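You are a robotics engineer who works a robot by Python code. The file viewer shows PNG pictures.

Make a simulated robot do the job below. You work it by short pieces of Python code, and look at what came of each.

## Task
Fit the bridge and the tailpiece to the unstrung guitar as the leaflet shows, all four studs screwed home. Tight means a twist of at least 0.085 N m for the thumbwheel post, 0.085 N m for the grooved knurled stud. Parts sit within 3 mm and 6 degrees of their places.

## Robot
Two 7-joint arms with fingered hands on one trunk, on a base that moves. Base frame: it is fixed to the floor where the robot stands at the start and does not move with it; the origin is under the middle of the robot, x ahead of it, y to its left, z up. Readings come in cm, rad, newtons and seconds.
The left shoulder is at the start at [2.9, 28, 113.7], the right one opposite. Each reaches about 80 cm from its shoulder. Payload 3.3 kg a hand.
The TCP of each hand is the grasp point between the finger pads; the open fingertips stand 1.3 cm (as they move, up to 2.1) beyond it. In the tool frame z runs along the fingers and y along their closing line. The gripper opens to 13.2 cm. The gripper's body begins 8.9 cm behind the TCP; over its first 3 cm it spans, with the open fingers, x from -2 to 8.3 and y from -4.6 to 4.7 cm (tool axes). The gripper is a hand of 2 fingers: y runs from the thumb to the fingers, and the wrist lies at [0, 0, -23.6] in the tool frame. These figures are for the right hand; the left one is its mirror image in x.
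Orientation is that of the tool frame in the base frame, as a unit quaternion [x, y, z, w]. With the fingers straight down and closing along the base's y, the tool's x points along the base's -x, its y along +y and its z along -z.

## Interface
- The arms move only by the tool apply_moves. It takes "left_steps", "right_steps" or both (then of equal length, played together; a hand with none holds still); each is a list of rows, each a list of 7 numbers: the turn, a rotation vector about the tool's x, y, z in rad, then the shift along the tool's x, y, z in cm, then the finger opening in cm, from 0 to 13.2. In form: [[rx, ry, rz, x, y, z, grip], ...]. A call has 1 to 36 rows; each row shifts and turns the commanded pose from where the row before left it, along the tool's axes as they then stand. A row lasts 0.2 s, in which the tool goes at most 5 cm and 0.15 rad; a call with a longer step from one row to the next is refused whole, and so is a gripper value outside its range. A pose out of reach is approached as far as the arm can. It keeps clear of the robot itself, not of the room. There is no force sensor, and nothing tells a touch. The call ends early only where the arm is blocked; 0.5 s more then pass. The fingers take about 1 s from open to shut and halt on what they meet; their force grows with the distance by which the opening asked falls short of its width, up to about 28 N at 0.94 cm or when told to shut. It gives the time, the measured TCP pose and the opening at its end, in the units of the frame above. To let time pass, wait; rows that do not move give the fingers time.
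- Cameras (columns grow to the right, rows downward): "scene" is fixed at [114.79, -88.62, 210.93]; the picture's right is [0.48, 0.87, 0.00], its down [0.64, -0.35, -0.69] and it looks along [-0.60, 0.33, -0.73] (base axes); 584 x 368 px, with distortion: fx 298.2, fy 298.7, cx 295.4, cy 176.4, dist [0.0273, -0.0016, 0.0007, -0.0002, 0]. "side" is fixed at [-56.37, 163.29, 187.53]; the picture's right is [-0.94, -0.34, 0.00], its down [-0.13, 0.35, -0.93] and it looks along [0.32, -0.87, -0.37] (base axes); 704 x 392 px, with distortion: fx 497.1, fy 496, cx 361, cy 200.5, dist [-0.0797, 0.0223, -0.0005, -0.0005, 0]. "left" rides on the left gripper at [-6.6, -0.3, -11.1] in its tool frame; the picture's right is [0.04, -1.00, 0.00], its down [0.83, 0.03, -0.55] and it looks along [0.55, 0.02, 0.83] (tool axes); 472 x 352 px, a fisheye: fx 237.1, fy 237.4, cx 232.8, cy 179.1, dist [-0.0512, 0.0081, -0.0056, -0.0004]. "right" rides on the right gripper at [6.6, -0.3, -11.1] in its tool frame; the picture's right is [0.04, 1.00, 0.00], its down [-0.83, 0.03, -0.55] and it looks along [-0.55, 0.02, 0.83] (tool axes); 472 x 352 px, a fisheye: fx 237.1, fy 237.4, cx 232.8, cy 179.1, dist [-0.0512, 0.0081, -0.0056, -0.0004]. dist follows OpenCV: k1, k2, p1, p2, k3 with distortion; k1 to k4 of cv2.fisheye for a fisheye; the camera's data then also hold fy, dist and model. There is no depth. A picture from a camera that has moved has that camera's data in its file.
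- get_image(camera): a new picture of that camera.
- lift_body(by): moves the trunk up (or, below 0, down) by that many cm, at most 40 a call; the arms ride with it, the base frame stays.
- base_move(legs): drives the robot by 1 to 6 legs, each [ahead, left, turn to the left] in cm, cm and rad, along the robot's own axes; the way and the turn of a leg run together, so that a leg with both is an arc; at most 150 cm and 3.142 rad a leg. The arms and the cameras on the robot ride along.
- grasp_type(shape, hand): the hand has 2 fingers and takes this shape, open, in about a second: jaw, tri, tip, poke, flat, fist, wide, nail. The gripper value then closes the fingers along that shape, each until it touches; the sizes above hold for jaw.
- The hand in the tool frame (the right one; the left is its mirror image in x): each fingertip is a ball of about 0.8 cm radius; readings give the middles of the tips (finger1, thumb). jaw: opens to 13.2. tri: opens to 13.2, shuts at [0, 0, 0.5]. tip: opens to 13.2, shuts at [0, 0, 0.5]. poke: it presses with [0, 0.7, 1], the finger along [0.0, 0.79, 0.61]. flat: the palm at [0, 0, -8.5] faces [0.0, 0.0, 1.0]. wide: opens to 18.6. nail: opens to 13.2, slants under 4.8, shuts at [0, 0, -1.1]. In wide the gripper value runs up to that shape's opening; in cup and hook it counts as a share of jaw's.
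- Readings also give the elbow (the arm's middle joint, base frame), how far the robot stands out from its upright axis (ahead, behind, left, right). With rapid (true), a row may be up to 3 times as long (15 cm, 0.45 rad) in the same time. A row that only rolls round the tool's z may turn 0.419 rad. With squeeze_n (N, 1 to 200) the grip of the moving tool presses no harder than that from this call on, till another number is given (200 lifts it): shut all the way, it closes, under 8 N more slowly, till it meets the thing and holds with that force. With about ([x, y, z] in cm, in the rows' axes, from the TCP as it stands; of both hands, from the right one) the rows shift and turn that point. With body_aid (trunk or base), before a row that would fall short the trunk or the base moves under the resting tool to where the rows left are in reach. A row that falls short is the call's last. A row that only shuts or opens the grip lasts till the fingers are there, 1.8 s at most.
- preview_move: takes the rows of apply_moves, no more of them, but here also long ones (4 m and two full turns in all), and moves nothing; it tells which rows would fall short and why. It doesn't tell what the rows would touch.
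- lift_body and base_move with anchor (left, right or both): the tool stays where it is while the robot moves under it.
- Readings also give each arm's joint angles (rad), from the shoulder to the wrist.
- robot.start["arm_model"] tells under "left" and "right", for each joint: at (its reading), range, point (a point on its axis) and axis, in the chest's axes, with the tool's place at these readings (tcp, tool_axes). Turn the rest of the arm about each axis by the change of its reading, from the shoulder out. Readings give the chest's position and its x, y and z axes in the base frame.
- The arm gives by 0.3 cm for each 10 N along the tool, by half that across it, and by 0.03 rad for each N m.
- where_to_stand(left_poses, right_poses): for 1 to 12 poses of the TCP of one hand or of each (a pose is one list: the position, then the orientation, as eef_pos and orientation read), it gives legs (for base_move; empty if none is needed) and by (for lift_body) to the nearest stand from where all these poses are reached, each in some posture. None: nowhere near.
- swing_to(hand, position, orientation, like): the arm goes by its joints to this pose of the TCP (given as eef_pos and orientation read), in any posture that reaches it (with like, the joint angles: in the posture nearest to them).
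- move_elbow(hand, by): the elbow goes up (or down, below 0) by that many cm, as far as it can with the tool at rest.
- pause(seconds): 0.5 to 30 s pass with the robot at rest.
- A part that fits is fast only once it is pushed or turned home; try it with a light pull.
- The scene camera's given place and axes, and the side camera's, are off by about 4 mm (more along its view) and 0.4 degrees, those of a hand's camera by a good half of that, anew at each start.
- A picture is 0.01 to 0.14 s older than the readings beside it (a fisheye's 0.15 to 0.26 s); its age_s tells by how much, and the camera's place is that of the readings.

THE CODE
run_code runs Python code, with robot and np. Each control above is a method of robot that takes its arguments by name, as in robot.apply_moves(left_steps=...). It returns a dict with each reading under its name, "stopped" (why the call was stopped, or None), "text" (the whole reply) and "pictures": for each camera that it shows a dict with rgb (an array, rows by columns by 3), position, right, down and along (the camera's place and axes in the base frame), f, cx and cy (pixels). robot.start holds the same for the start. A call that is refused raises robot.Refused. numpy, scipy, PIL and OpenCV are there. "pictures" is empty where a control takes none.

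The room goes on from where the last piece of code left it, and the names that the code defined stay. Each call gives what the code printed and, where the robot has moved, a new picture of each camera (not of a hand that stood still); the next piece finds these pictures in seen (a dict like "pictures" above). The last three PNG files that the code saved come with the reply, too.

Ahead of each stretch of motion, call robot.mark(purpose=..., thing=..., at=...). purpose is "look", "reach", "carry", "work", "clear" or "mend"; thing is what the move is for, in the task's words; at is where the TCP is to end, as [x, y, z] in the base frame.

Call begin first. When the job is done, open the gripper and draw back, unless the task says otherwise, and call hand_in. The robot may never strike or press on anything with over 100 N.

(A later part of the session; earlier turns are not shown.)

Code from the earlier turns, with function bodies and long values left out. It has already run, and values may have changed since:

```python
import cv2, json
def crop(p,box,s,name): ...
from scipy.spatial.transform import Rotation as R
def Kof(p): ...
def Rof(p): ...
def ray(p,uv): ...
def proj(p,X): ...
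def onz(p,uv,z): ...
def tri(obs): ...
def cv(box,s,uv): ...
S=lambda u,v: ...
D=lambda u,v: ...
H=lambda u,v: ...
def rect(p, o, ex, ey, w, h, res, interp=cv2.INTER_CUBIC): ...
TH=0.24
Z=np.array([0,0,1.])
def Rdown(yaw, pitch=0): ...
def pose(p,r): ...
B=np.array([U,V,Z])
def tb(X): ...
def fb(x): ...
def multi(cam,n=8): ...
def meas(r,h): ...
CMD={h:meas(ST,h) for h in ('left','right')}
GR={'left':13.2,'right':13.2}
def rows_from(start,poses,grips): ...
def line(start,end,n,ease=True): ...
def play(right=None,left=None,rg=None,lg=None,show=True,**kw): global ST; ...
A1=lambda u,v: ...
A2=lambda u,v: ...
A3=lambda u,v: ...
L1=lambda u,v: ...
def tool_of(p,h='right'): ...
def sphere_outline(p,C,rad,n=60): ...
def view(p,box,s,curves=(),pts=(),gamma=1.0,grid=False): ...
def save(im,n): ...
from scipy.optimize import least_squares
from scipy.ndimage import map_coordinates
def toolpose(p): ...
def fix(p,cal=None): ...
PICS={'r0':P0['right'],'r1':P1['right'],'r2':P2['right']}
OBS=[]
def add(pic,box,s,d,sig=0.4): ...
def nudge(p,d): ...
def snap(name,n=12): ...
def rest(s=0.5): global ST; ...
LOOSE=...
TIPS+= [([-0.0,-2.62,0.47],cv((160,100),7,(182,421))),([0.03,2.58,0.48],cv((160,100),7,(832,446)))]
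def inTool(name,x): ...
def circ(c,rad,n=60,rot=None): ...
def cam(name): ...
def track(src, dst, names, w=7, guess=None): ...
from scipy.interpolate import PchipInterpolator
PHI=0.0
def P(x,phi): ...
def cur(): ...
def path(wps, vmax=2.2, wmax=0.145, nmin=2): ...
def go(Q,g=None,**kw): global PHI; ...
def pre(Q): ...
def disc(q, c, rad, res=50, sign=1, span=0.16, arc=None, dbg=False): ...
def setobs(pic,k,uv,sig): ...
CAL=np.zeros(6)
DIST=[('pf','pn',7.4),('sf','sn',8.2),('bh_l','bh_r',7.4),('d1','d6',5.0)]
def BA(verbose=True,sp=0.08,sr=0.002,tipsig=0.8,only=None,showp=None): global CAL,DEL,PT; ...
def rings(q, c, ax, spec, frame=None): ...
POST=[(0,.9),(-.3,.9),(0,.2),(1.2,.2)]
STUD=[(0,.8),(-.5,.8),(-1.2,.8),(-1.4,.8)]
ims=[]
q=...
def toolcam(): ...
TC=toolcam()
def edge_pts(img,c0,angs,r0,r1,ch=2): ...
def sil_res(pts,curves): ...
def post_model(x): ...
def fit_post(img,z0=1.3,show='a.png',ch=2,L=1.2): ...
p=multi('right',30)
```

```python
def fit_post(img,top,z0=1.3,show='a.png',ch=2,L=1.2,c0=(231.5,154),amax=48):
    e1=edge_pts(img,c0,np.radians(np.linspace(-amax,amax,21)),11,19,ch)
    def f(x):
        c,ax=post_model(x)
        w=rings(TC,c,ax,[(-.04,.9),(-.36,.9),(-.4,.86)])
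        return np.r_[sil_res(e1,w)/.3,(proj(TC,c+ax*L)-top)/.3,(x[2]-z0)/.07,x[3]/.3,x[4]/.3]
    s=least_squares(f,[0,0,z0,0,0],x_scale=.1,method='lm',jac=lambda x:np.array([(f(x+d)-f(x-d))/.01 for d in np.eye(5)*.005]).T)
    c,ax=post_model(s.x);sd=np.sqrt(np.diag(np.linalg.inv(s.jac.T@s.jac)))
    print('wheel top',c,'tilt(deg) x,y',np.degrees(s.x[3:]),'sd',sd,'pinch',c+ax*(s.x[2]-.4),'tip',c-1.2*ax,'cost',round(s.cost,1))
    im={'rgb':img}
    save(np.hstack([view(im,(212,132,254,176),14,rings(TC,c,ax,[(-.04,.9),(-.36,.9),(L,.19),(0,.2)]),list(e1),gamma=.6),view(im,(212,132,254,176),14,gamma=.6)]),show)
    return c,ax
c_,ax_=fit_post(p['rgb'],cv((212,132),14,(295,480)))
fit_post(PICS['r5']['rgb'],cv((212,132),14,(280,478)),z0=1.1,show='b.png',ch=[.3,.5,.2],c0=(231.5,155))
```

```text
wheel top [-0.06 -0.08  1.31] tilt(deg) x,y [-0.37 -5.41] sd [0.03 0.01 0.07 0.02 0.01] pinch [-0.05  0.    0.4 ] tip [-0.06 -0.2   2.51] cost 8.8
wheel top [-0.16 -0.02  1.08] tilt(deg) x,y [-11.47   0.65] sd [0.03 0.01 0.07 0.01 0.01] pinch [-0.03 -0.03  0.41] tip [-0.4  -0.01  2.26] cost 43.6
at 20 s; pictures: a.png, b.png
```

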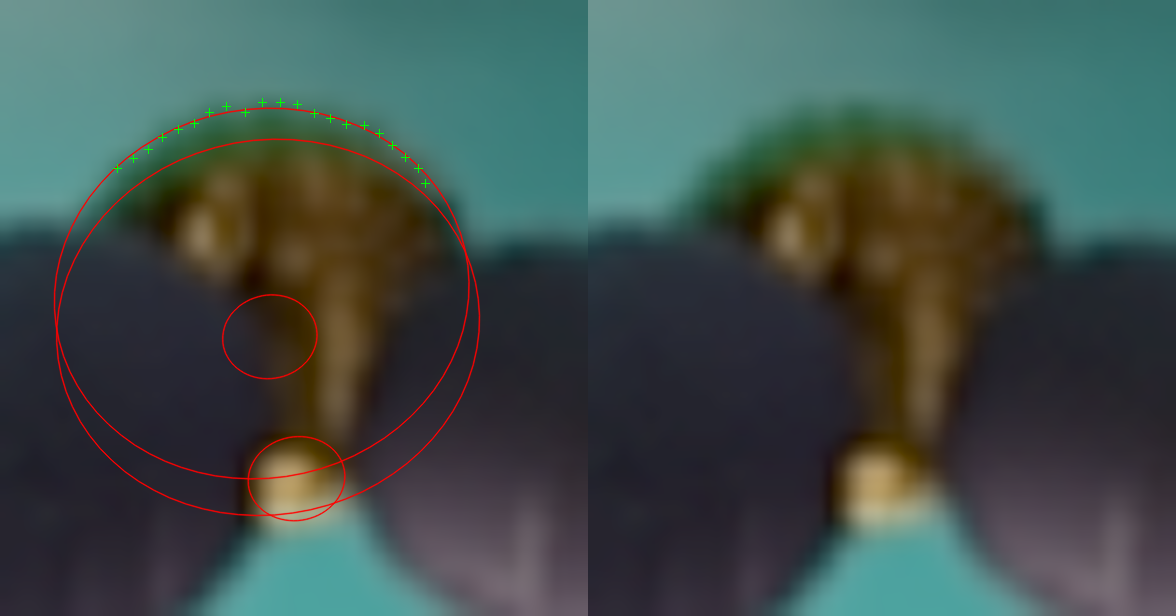

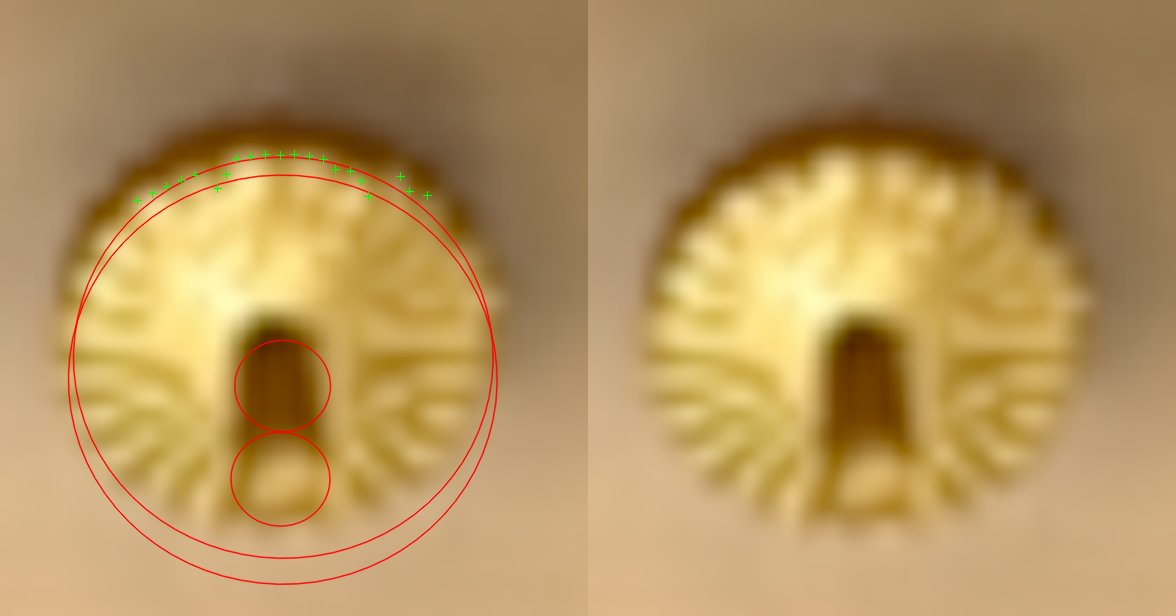

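```python
REF=np.zeros(3);STATE=np.r_[cur(),PHI,0,0]
def Rs(s): return Rdown(TH+s[3])*R.from_rotvec([s[4],s[5],0])
def PS(s):
    r=Rs(s);return (fb(s[:3])-r.apply(REF),r)
def setref(ref):
    global REF
    REF=np.array(ref,float);STATE[:3]=tb(CMD['right'][0]+CMD['right'][1].apply(REF))
def full(w):
    w=list(w);return w+list(STATE[len(w):])
def path(wps,vmax=2.2,wmax=0.145,nmin=2):
    W=np.array([list(STATE)]+[full(w) for w in wps],float)
    cost=lambda A:np.maximum(np.linalg.norm(np.diff(A[:,:3],axis=0),axis=1)/vmax,np.linalg.norm(np.diff(A[:,3:],axis=0),axis=1)/wmax)
    d=np.maximum(cost(W),1.0);s=np.r_[0,np.cumsum(d)]
    f=PchipInterpolator(s,W)
    ss=np.linspace(0,s[-1],600);c=np.maximum(cost(f(ss)),np.diff(ss)*0.8)
    tt=(ss[1:]+ss[:-1])/2
    c*=1+1.0*np.exp(-tt/0.8)+1.0*np.exp(-(s[-1]-tt)/0.8)
    C=np.r_[0,np.cumsum(c)];n=max(nmin,int(np.ceil(C[-1])))
    return f(np.interp(np.arange(1,n+1)/n*C[-1],C,ss))
def go(Q,g=None,**kw):
    global STATE
    Q=np.array([full(a) for a in Q],float)
    if g is not None and not np.isscalar(g): g=list(g)
    for i in range(0,len(Q),36):
        q=Q[i:i+36]
        r=play(right=[PS(a) for a in q],rg=g if (g is None or np.isscalar(g)) else g[i:i+36],**kw);STATE=q[-1].copy()
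        if r['stopped']: break
    return r
def pre(Q):
    Q=np.array([full(a) for a in Q])[:36];print(len(Q),robot.preview_move(right_steps=rows_from(CMD['right'],[PS(a) for a in Q],[GR['right']]*len(Q)))['text'])
def truetool(name):
    t,r=toolpose(nudge(PICS[name],DEL[name]));return t,r
t,r_=truetool('c1');print('err',tb(t-CMD['right'][0]))
setref([-0.06,-0.085,1.31]);print(STATE)
Q=path([(71.57+.15,-43.21-.1,93.4,3.6,-0.094,0)])
r=go(Q);rest()
p=snap('h1',20)
save(view(p,(100,20,400,240),4,gamma=.8),'a.png')
```

```text
err [-0.17  0.12  0.12]
[ 68.55 -37.91  94.89   2.     0.     0.  ]
right t 23.2 cmd [ 71.76 -43.25  94.71] meas [ 71.57 -43.2   94.82] drot [0. 0. 6.] open 0.77 tips [[0.01, 0.98, 0.38], [0.0, -0.75, 0.28]] j [2.405, 0.609, -2.499, 1.62, -1.171, 0.51, -2.777]
rest t 23.7 meas [ 71.58 -43.2   94.83] -cmd [-0.17  0.05  0.12] open 0.77 tips [[0.01, 0.98, 0.38], [0.0, -0.75, 0.28]] j7 -2.775
h1 tool [ 71.52 -43.19  94.83] -cmd [-0.24  0.05  0.11] drot [-0.8 -0.3  1. ]
at 24 s; pictures: scene, right, side, a.png
```

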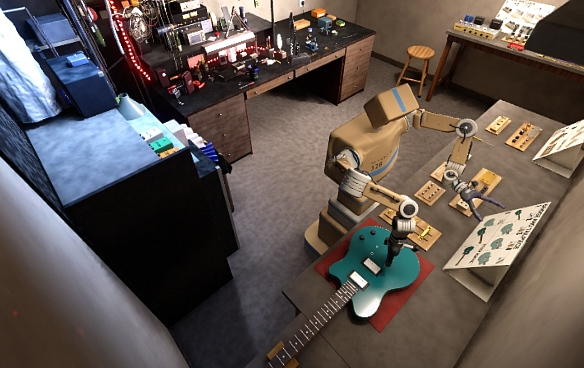

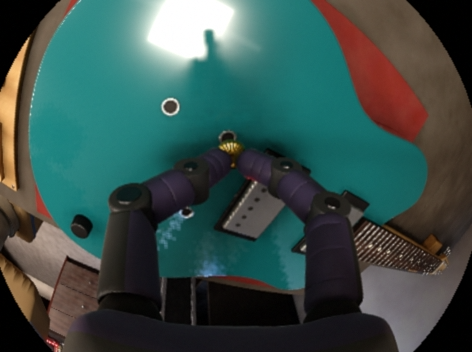

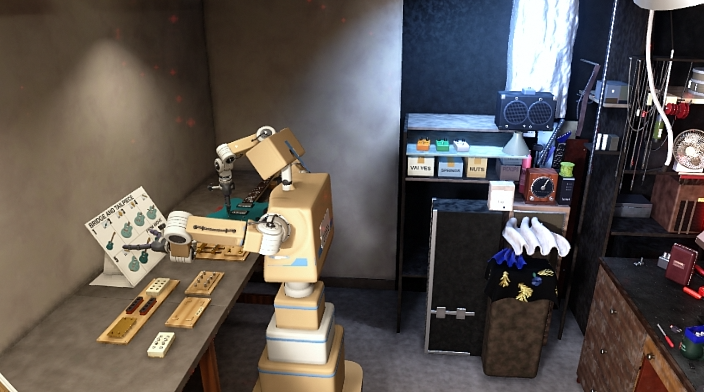

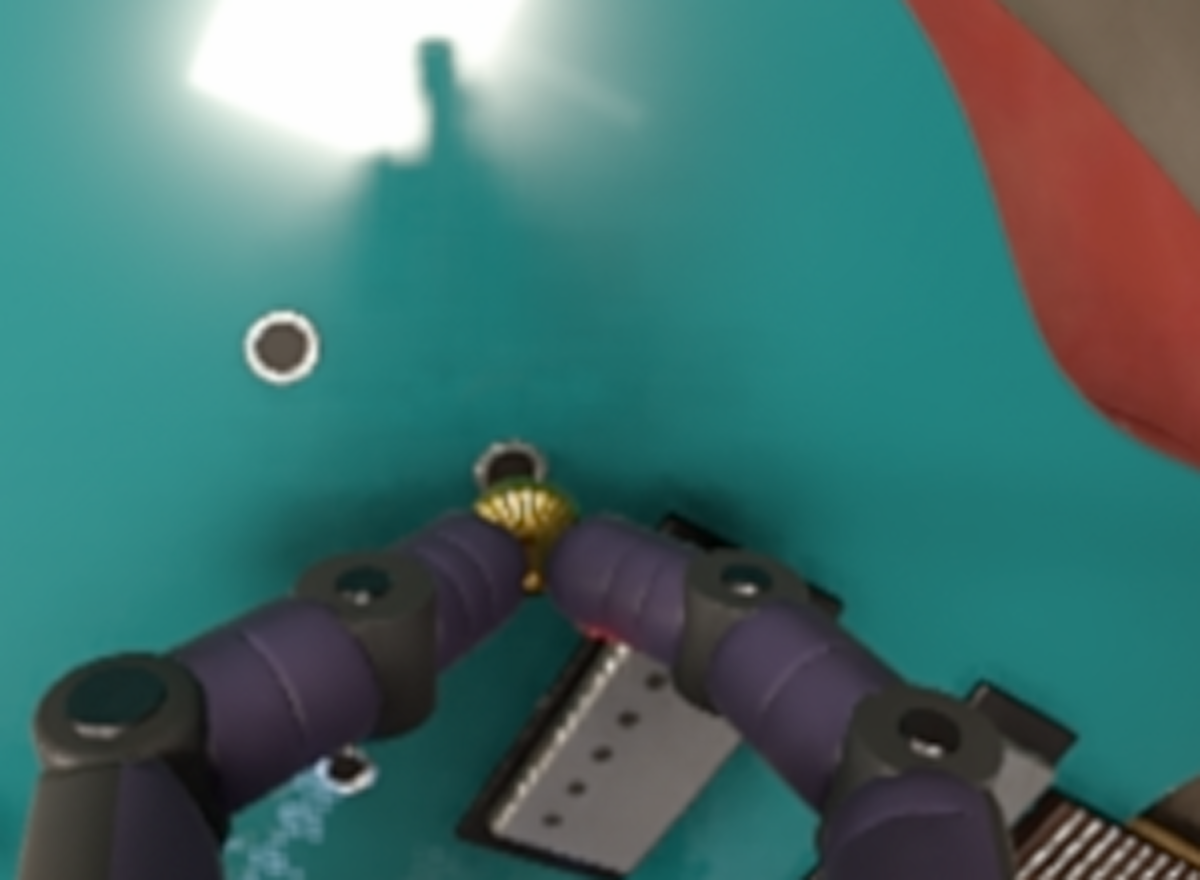

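```python
def facing(q,c,half,n=32):
    d=tb(q['position'])-c;a=np.arctan2(d[1],d[0]);return a+np.linspace(-half,half,n)
def auto(name,full_=(),part=(),dots=(),verbose=True):
    q=fix(PICS[name])
    for k in list(full_)+list(part):
        arc=None if k in full_ else facing(q,PT[k],np.radians(95))
        px,c,rad,e=disc(q,PT[k],0.44,arc=arc,span=0.13)
        if verbose: print(k,c-PT[k],round(rad,3),round(e,3))
        if e<0.035 and abs(rad-0.44)<0.05: setobs(name,k,px,0.15 if k in full_ else 0.3)
    for k in dots:
        px,c,rad,e=disc(q,PT[k],0.19,span=0.12)
        if verbose: print(k,c-PT[k],round(rad,3),round(e,3))
        if e<0.035 and abs(rad-0.19)<0.06: setobs(name,k,px,0.2)
auto('h1',['sf'],['pf'],['d2','d3','d4','d5','d6'])
auto('c1',dots=['d2','d3','d4','d5','d6'],verbose=False)
add('h1',(100,20),4,{'pn':(347,770),'ring_n':(456,831),'ring_f':(671,511)},0.4)
BA(only=['pf','pn','sf','sn','d2','ring_n','ring_f'],showp=['c1','h1'])
t,r_=truetool('h1')
print('true-cmd',tb(t-CMD['right'][0]),(r_*CMD['right'][1].inv()).as_rotvec()*1000)
c_,ax_=fit_post(PICS['h1']['rgb'],cv((212,132),14,(295,480)),show='b.png')
tip=tb(t+r_.apply(c_-1.2*ax_));print('tip',tip,'to hole',PT['pf']-tip,'axis',tb(r_.apply(ax_)))
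```

```text
sf [-0.06 -0.05  0.  ] 0.445 0.014
pf [-0.06 -0.02  0.  ] 0.428 0.013
d2 [-0.1  0.   0. ] 0.18 0.016
d3 [-0.06 -0.02  0.  ] 0.194 0.014
d4 [-0.04 -0.    0.  ] 0.184 0.015
d5 [-0.04  0.01  0.  ] 0.17 0.009
d6 [-0.    0.01  0.  ] 0.18 0.025
cost 34.6 cal [-0.093, 0.037, -0.016] [-0.42 -0.41 -0.14] sd [0.04 0.04 0.05] [1.83 2.06 2.16]
c1 d [-0.01 -0.07 -0.08] [-0.54 -0.26  0.27] rms 0.16 max 0.41
h1 d [0.04 0.02 0.04] [0.1  0.01 0.34] rms 0.16 max 0.39
tips [ 0.24  0.13 -0.08  0.01  0.37  0.7  -1.02 -0.1 ]
d2 [ 69.32 -47.42  91.86] [0.06 0.06 0.08]
pf [ 71.53 -43.23  90.94] [0.05 0.05 0.08]
pn [ 64.15 -43.21  90.96] [0.06 0.05 0.07]
ring_f [ 72.15 -46.14  90.94] [0.06 0.06 0.11]
ring_n [ 63.42 -46.12  90.94] [0.09 0.07 0.14]
sf [ 71.94 -38.74  90.96] [0.05 0.05 0.07]
sn [ 63.76 -38.71  90.95] [0.05 0.04 0.07]
true-cmd [-0.2   0.08  0.15] [-0.6  -0.5   1.31]
wheel top [-0.23 -0.01  1.28] tilt(deg) x,y [-8.75 -1.37] sd [0.03 0.01 0.07 0.02 0.01] pinch [-0.09  0.02  0.41] tip [-0.41 -0.03  2.46] cost 48.6
tip [ 71.28 -43.53  92.41] to hole [ 0.25  0.3  -1.47] axis [0.1  0.13 0.99]
at 24 s; pictures: b.png
```

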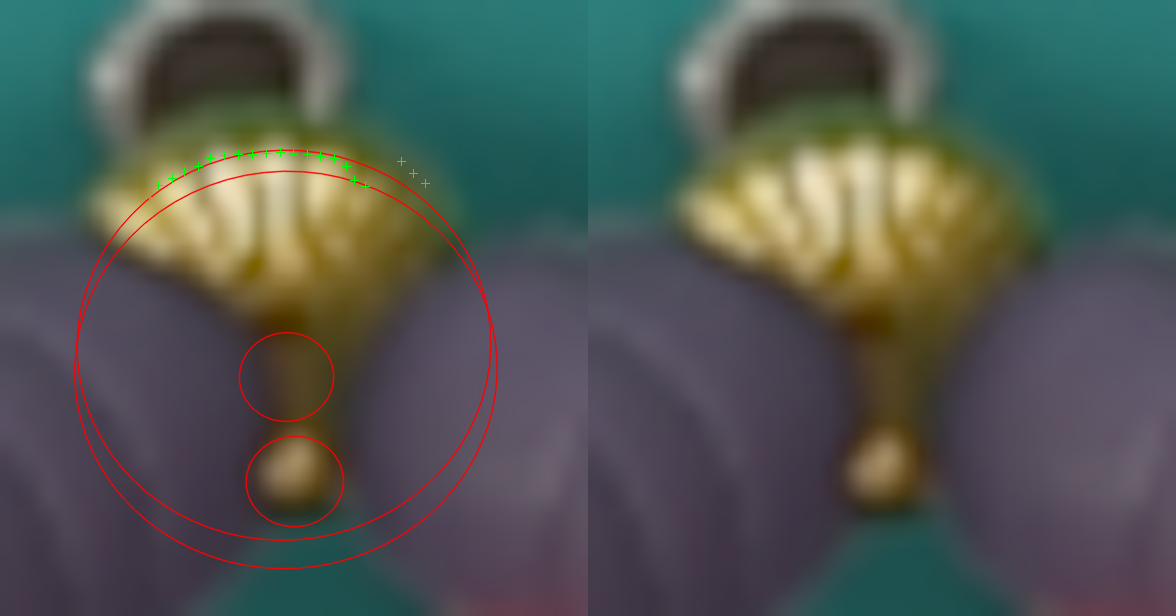

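```python
c_=np.array([-0.06,-0.085,1.31]);ax_=np.array([0.025,0.094,-1.]);ax_/=np.linalg.norm(ax_)
tip=tb(t+r_.apply(c_-1.2*ax_));d=PT['pf']-tip;print('tip',tip,'to hole',d,'axis',tb(r_.apply(ax_)))
wt=tb(t+r_.apply(c_));print('wheel top',wt,'state',STATE)
ERR=wt-STATE[:3]
tg=[STATE[0]+d[0],STATE[1]+d[1],91.95-ERR[2]]
Q=path([(tg[0],tg[1],tg[2]+0.8),tg],vmax=0.4)
r=go(Q);rest()
p=snap('i1',16)
save(view(p,(100,20,400,260),4,gamma=.8),'a.png')
save(np.hstack([view(PICS['h1'],(212,132,254,176),14,gamma=.6),view(p,(212,132,254,176),14,gamma=.6)]),'b.png')
```

```text
tip [ 71.49 -43.25  92.36] to hole [ 0.04  0.02 -1.41] axis [0.02 0.01 1.  ]
wheel top [ 71.52 -43.23  93.55] state [ 71.72 -43.31  93.4    3.6   -0.09   0.  ]
right t 25.2 cmd [ 71.8  -43.23  93.11] meas [ 71.62 -43.08  93.27] drot [ 0. -2.  3.] open 0.78 tips [[0.01, 0.98, 0.38], [0.0, -0.75, 0.28]] j [2.328, 0.653, -2.409, 1.613, -1.229, 0.438, -2.787]
rest t 25.7 meas [ 71.63 -43.08  93.27] -cmd [-0.16  0.15  0.16] open 0.78 tips [[0.01, 0.98, 0.38], [0.0, -0.75, 0.28]] j7 -2.787
i1 tool [ 71.72 -43.17  93.38] -cmd [-0.07  0.06  0.27] drot [-1.7 -0.9 -1.7]
at 26 s; pictures: scene, right, side, a.png, b.png
```

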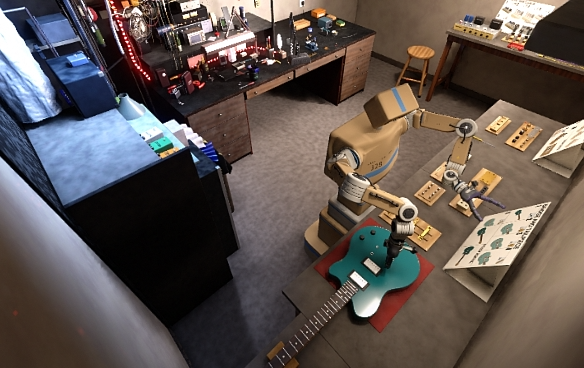

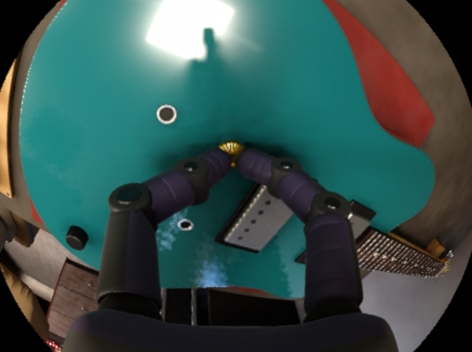

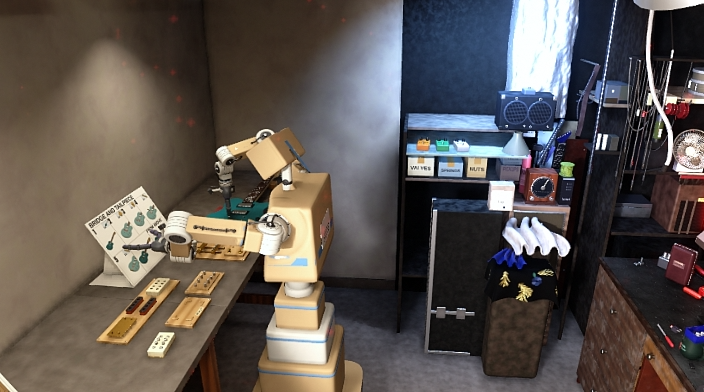

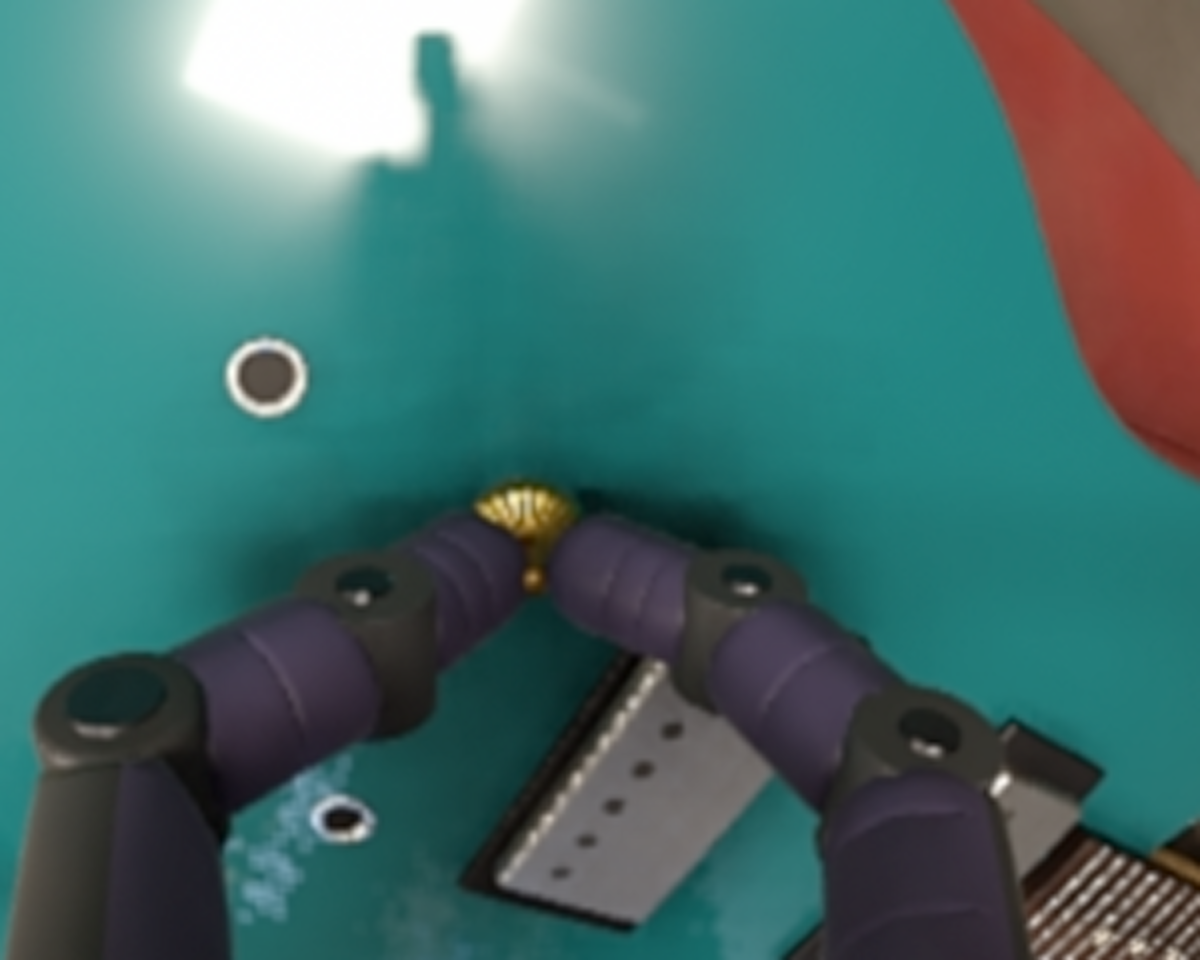

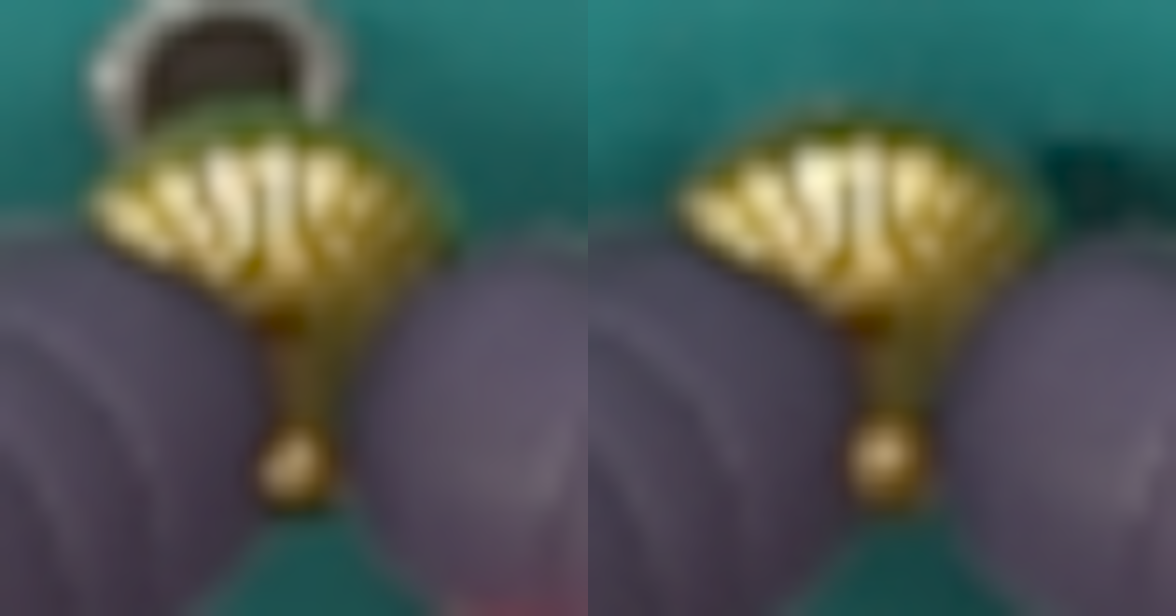

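```python
def pnp(name,sp=0.1,sr=0.002,verbose=True):
    ob=[(PT[k],uv,s) for p,k,uv,s in OBS if p==name and k in PT]
    base=dict(PICS[name],_tool=toolpose(PICS[name]))
    X=fb(np.array([o[0] for o in ob]));uv=np.array([o[1] for o in ob]);sg=np.array([o[2] for o in ob])[:,None]
    f=lambda d:np.r_[d[:3]/sp,d[3:]/sr,((proj(fix(nudge(base,d)),X)-uv)/sg).ravel()]
    s=least_squares(f,np.zeros(6),x_scale='jac');DEL[name]=s.x
    t,r=truetool(name);ref=tb(t+r.apply(REF))
    if verbose: print(name,len(ob),'pts cost',round(s.cost,1),'ref true',ref,'true-cmd',ref-STATE[:3],'drot',((r*CMD['right'][1].inv()).as_rotvec()@B.T*1000).round(1))
    return ref
auto('i1',['sf','pn'],[],['d2','d3','d4','d5','d6'])
pnp('i1');print(PT['pf'])
```

```text
sf [ 0.16 -0.01  0.  ] 0.445 0.01
pn [0.14 0.03 0.  ] 0.378 0.029
d2 [0.16 0.01 0.  ] 0.196 0.009
d3 [ 0.17 -0.01  0.  ] 0.188 0.012
d4 [ 0.13 -0.01  0.  ] 0.19 0.017
d5 [ 0.14 -0.01  0.  ] 0.175 0.011
d6 [0.13 0.01 0.  ] 0.175 0.01
i1 6 pts cost 4.8 ref true [ 71.54 -43.23  92.07] true-cmd [-0.22  0.06  0.27] drot [-1.4 -1.6 -0.7]
[ 71.53 -43.23  90.94]
at 26 s; pictures: none, as the robot has not moved
```

```python
s=STATE.copy()
r=go([s-[0,0,.12,0,0,0],s-[0,0,.25,0,0,0]]);rest()
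p=snap('i2',16)
auto('i2',['sf','pn'],[],['d2','d3','d4','d5','d6'],verbose=False)
pnp('i2')
save(np.hstack([view(PICS['i1'],(202,122,264,186),9,gamma=.6),view(p,(202,122,264,186),9,gamma=.6)]),'b.png')
```

```text
right t 26.3 cmd [ 71.8  -43.23  92.86] meas [ 71.61 -43.12  93.15] drot [0. 0. 0.] open 0.77 tips [[0.01, 0.98, 0.38], [0.0, -0.75, 0.28]] j [2.323, 0.654, -2.409, 1.613, -1.225, 0.435, -2.787]
rest t 26.8 meas [ 71.61 -43.12  93.15] -cmd [-0.18  0.11  0.29] open 0.78 tips [[0.01, 0.98, 0.38], [0.0, -0.75, 0.28]] j7 -2.789
i2 tool [ 71.68 -43.03  93.18] -cmd [-0.12  0.2   0.32] drot [-0.9  1.2 -0.5]
i2 7 pts cost 6.2 ref true [ 71.47 -43.26  91.85] true-cmd [-0.29  0.03  0.31] drot [-1.7  0.7  0.1]
at 27 s; pictures: scene, left, side, b.png
```

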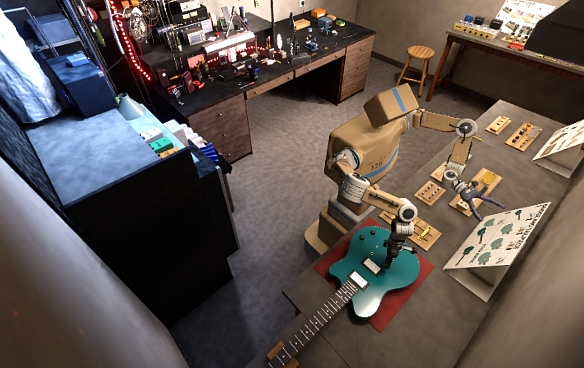

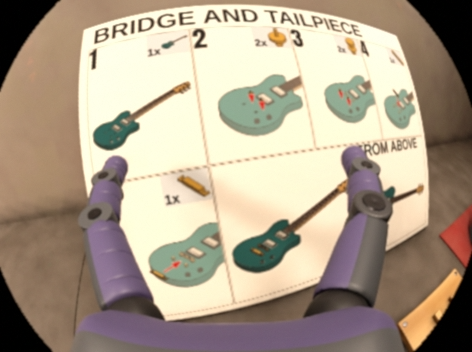

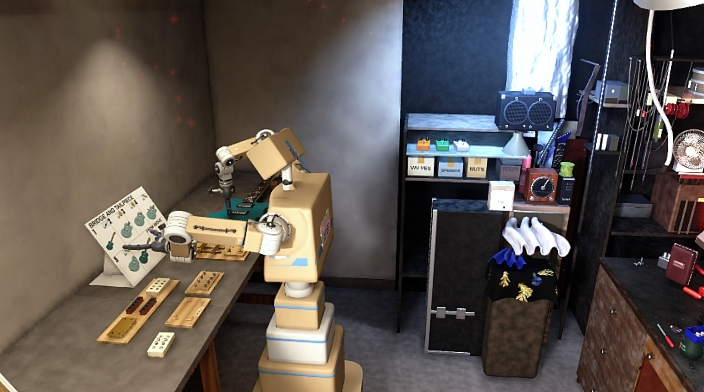

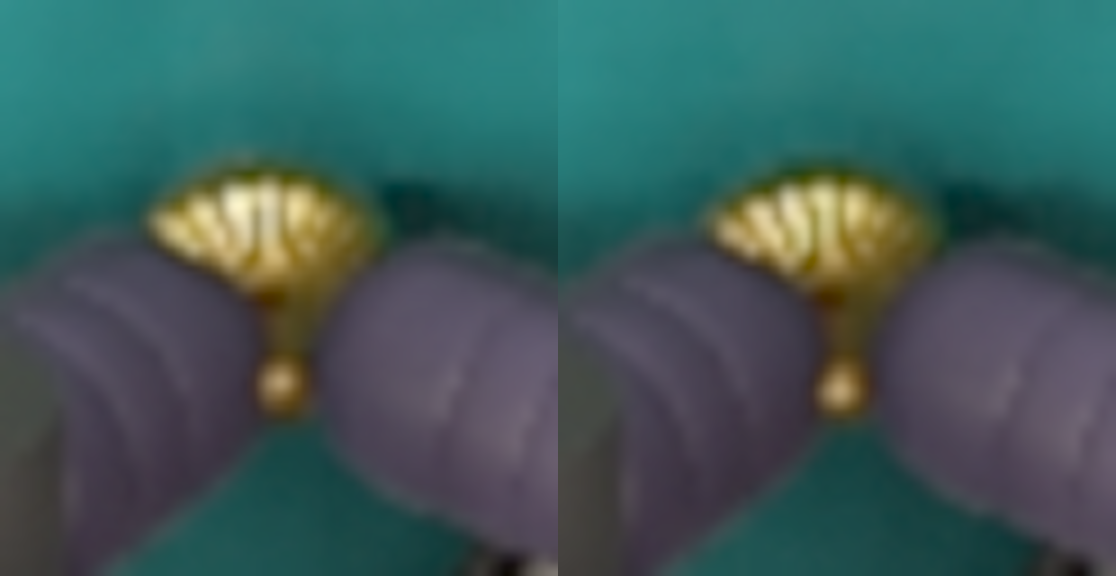

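```python
s=STATE.copy()
r=go([s+[0.02,0.01,-.13,0,0,0],s+[0.04,0.02,-.27,0,0,0]]);rest()
p=snap('i3',16)
auto('i3',['sf','pn'],[],['d2','d3','d4','d5','d6'],verbose=False)
pnp('i3')
save(np.hstack([view(PICS['i2'],(202,122,264,186),9,gamma=.6),view(p,(202,122,264,186),9,gamma=.6)]),'b.png')
```

```text
right t 27.3 cmd [ 71.84 -43.21  92.59] meas [ 71.62 -43.11  93.14] drot [-1. -2. -2.] open 0.78 tips [[0.01, 0.98, 0.38], [0.0, -0.75, 0.28]] j [2.32, 0.651, -2.409, 1.609, -1.225, 0.436, -2.787]
rest t 27.8 meas [ 71.61 -43.1   93.14] -cmd [-0.23  0.11  0.55] open 0.79 tips [[0.01, 0.98, 0.38], [0.0, -0.75, 0.28]] j7 -2.787
i3 tool [ 71.68 -43.    93.16] -cmd [-0.16  0.21  0.57] drot [-3.2  0.1 -1.4]
i3 6 pts cost 6.3 ref true [ 71.48 -43.24  91.85] true-cmd [-0.32  0.03  0.58] drot [-3.4 -0.1 -1.1]
at 28 s; pictures: scene, left, side, b.png
```

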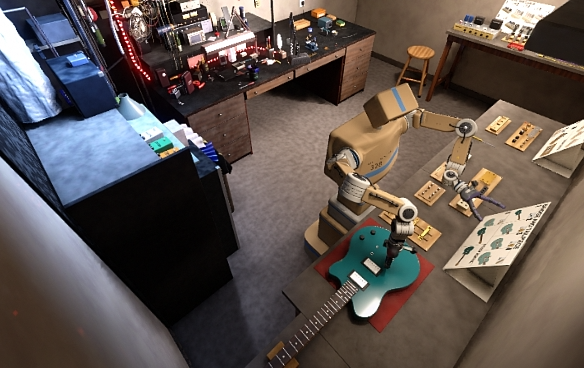

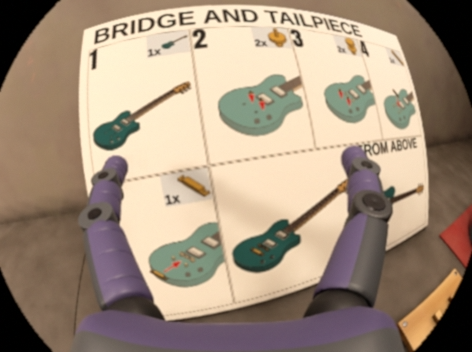

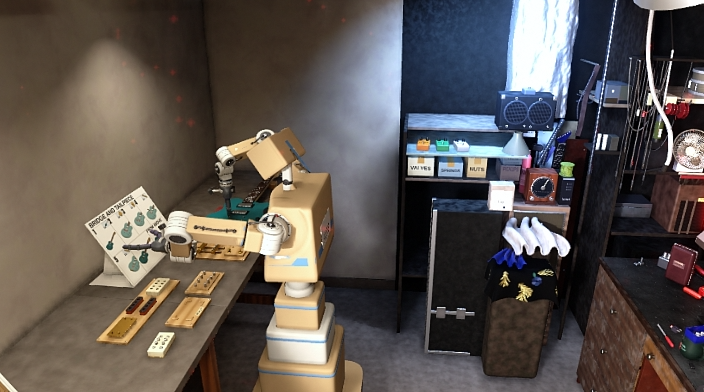

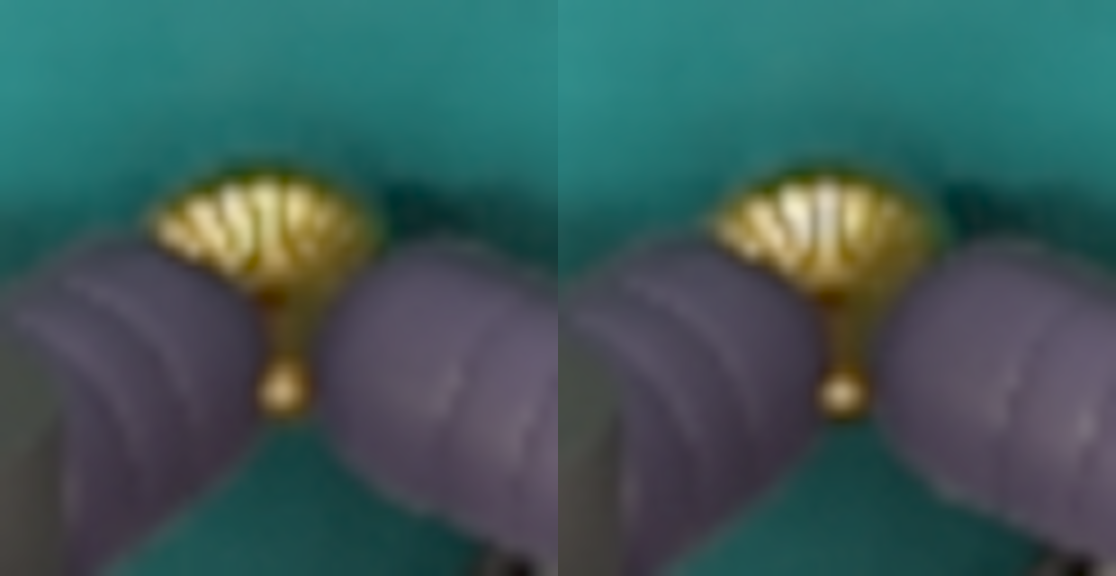

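```python
robot.mark(purpose="work",thing="thumbwheel post",at=[float(a) for a in fb([71.7,-43.3,92.7])])
s=STATE.copy();n=36
Q=[]
for i in range(1,n+1):
    a=min(1,i/4)
    Q.append([s[0]+(71.73-s[0])*a,s[1]+(-43.32-s[1])*a,s[2]+0.12*a-0.08*i/n,s[3]-0.149*i,s[4],0])
pre(Q)
r=go(Q);rest()
p=snap('t1',16)
save(view(p,(60,0,420,260),3.3,gamma=.8),'a.png')
save(np.hstack([view(PICS['i3'],(202,122,264,186),9,gamma=.6),view(p,(202,122,264,186),9,gamma=.6)]),'b.png')
```

```text
36 every row is in reach
right fingertips at the last pose, as now bent (base frame): [[80.7, -24.9, 92.5], [79.0, -25.0, 92.4]]
right t 35.5 cmd [ 71.7  -43.25  92.63] meas [ 71.33 -43.14  92.97] drot [ 1. -4. -3.] open 0.77 tips [[0.02, 1.07, 0.47], [0.0, -0.75, 0.28]] j [2.201, 0.827, -2.119, 1.634, -1.388, 0.298, 2.512]
rest t 36.0 meas [ 71.33 -43.14  92.97] -cmd [-0.37  0.11  0.34] open 0.77 tips [[0.02, 1.07, 0.47], [0.0, -0.75, 0.28]] j7 2.512
t1 tool [ 71.45 -43.28  93.05] -cmd [-0.26 -0.03  0.43] drot [ 3.4 -3.8 -3.3]
at 36 s; pictures: scene, right, left, side, a.png, b.png
```

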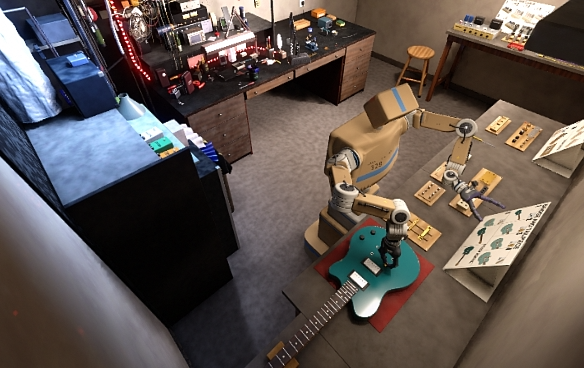

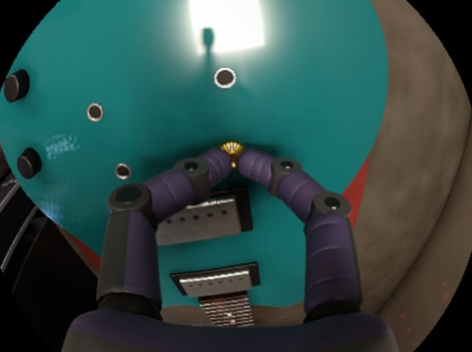

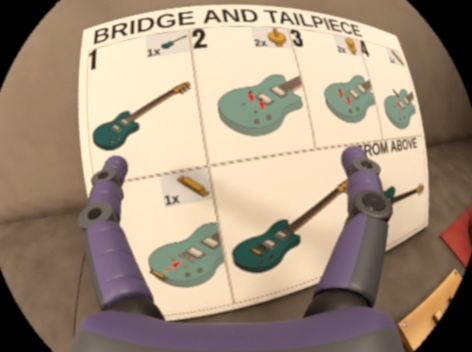

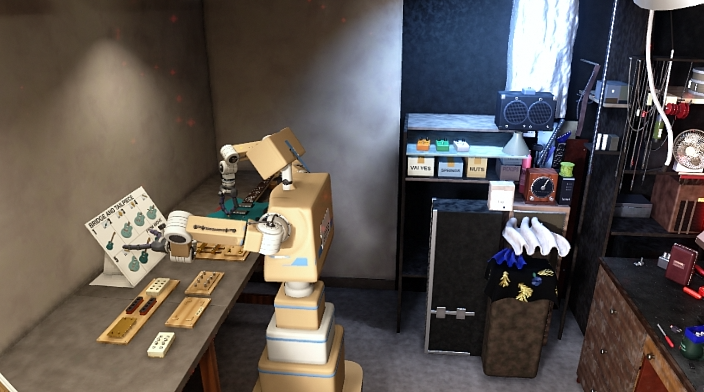

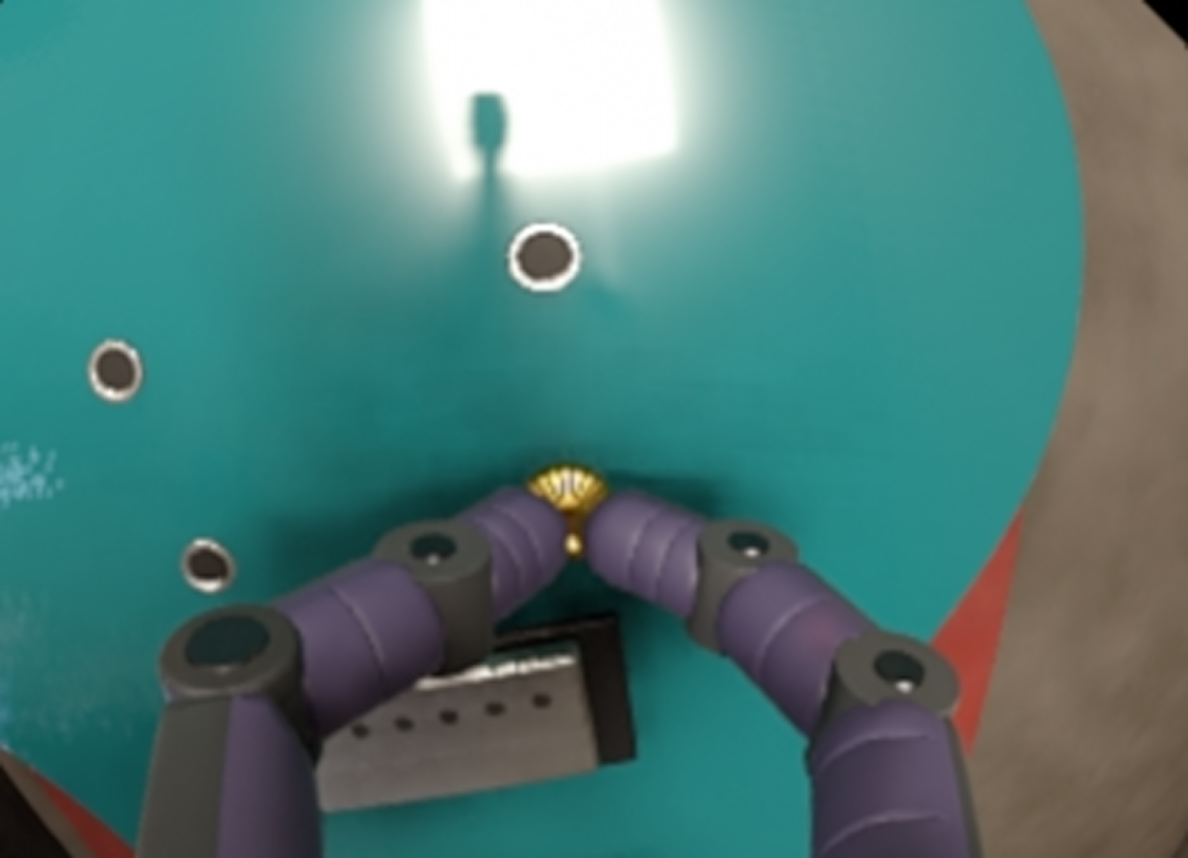

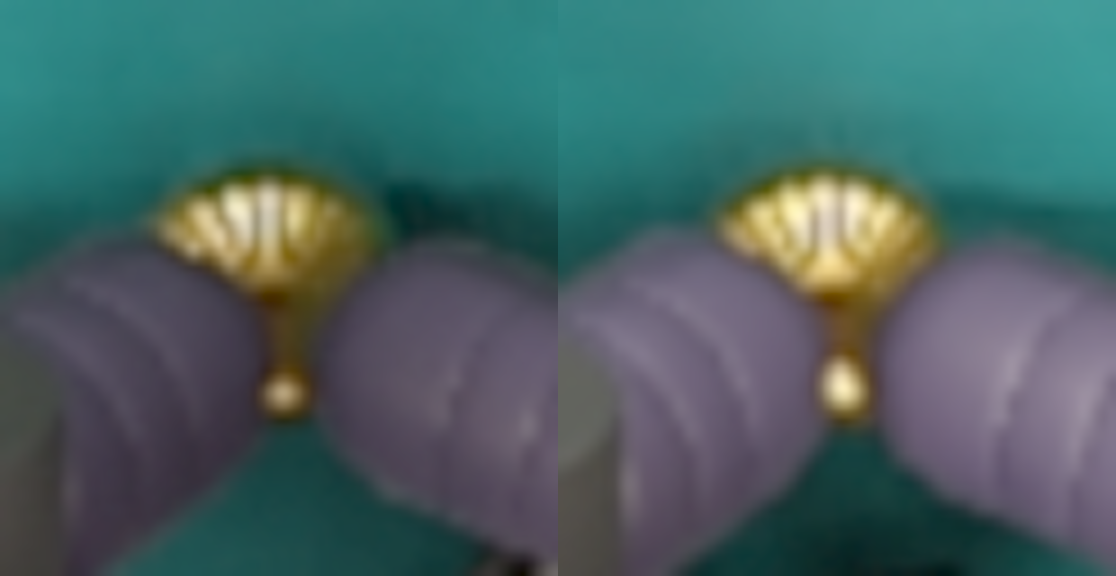

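```python
auto('t1',['sf','sn','pn'],[],['d1','d2','d3','d4','d5'])
pnp('t1')
BA(only=['pf','pn','sf','sn','d2','ring_n','ring_f'],showp=['c1','h1','i1','i2','i3','t1'])
for k in ('h1','i1','i2','i3','t1'):
    t,r_=truetool(k);print(k,tb(t+r_.apply(REF))-PT['pf'])
print(STATE)
```

```text
sf [-0.01 -0.06  0.  ] 0.451 0.017
sn [-0.03 -0.06  0.  ] 0.44 0.015
pn [-0.02 -0.03  0.  ] 0.431 0.031
d1 [-0.   -0.07  0.  ] 0.189 0.008
d2 [-0.02 -0.04  0.  ] 0.194 0.018
d3 [-0.02 -0.07  0.  ] 0.193 0.013
d4 [-0.04 -0.09  0.  ] 0.196 0.012
d5 [-0.04 -0.09  0.  ] 0.189 0.014
t1 8 pts cost 6.7 ref true [ 71.49 -43.29  91.72] true-cmd [-0.24  0.03  0.41] drot [ 3.3 -4.  -2.6]
cost 49.9 cal [-0.12, 0.025, 0.012] [-0.62 -1.69  0.84] sd [0.03 0.04 0.05] [1.54 1.84 1.95]
c1 d [ 0.06 -0.06 -0.08] [-0.56 -0.23 -0.01] rms 0.16 max 0.42
h1 d [0.12 0.07 0.04] [0.13 0.19 0.08] rms 0.19 max 0.45
i1 d [-0.07  0.05  0.  ] [ 0.37 -0.18  0.77] rms 0.1 max 0.22
i2 d [-0.09 -0.12 -0.01] [-0.6  -0.32  0.12] rms 0.08 max 0.18
i3 d [-0.08 -0.12  0.  ] [-0.24  0.13  0.1 ] rms 0.09 max 0.21
t1 d [ 0.07  0.11 -0.01] [0.4  0.1  0.52] rms 0.09 max 0.22
tips [-0.14 -0.11  0.08  0.05  0.19  0.53 -0.96 -0.16]
d2 [ 69.39 -47.41  91.8 ] [0.04 0.04 0.07]
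pf [ 71.59 -43.2   90.91] [0.04 0.04 0.07]
pn [ 64.2  -43.18  90.92] [0.04 0.03 0.06]
ring_f [ 72.22 -46.1   90.91] [0.04 0.05 0.1 ]
ring_n [ 63.48 -46.1   90.91] [0.07 0.06 0.13]
sf [ 71.99 -38.71  90.93] [0.03 0.03 0.07]
sn [ 63.81 -38.69  90.93] [0.03 0.03 0.06]
h1 [0.   0.01 2.64]
i1 [0.03 0.02 1.16]
i2 [-0.04 -0.01  0.94]
i3 [-0.04  0.    0.94]
t1 [-0.04 -0.04  0.81]
[ 71.73 -43.32  91.32  -1.76  -0.09   0.  ]
at 36 s; pictures: none, as the robot has not moved
```

```python
def onx(uv,x):
    d=ray(TC,uv);o=TC['position'];return o+d*(x-o[0])/d[0]
for nm,uv in {'thumb knuckle closed':cv((60,0),3.3,(432,548)),'finger knuckle closed':cv((60,0),3.3,(748,544)),'thumb mid':cv((60,0),3.3,(228,640)),'finger mid':cv((60,0),3.3,(898,670)),
              'thumb kn 3.5':cv((130,0),4.5,(146,742)),'finger kn 3.5':cv((130,0),4.5,(832,752))}.items():
    print(nm,onx(uv,0.9),onx(uv,1.1))
# pickup outline in side-ish views
q=cam('t1')
def boxl(u0,u1,v0,v1,z): return fb(np.array([[u0,v0,z],[u1,v0,z],[u1,v1,z],[u0,v1,z],[u0,v0,z]]))
def dens(Pn): return np.vstack([np.linspace(Pn[i],Pn[i+1],12) for i in range(len(Pn)-1)])
ims=[]
for nm,box,s in (('t1',(150,175,270,255),6),('i3',(205,170,325,250),6)):
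    q=cam(nm)
    cs=[proj(q,dens(boxl(63.5,72.25,-46.1,-50.6,90.9))),(proj(q,dens(boxl(63.5,72.25,-46.1,-50.6,91.2))),(255,255,0)),(proj(q,dens(boxl(64.4,71.4,-46.45,-50.25,91.8))),(0,255,0))]
    ims.append(np.hstack([view(q,box,s,cs,gamma=.5),view(q,box,s,gamma=.5)]))
save(np.vstack(ims),'a.png')
```

```text
thumb knuckle closed [ 0.9  -1.98 -1.64] [ 1.1  -1.92 -1.97]
finger knuckle closed [ 0.9   2.64 -1.17] [ 1.1   2.53 -1.52]
thumb mid [ 0.9  -4.25 -3.99] [ 1.1  -4.11 -4.24]
finger mid [ 0.9   4.05 -4.13] [ 1.1   3.9  -4.38]
thumb kn 3.5 [ 0.9  -3.39 -1.6 ] [ 1.1  -3.28 -1.94]
finger kn 3.5 [ 0.9   4.13 -1.24] [ 1.1   3.97 -1.6 ]
at 36 s; pictures: a.png
```

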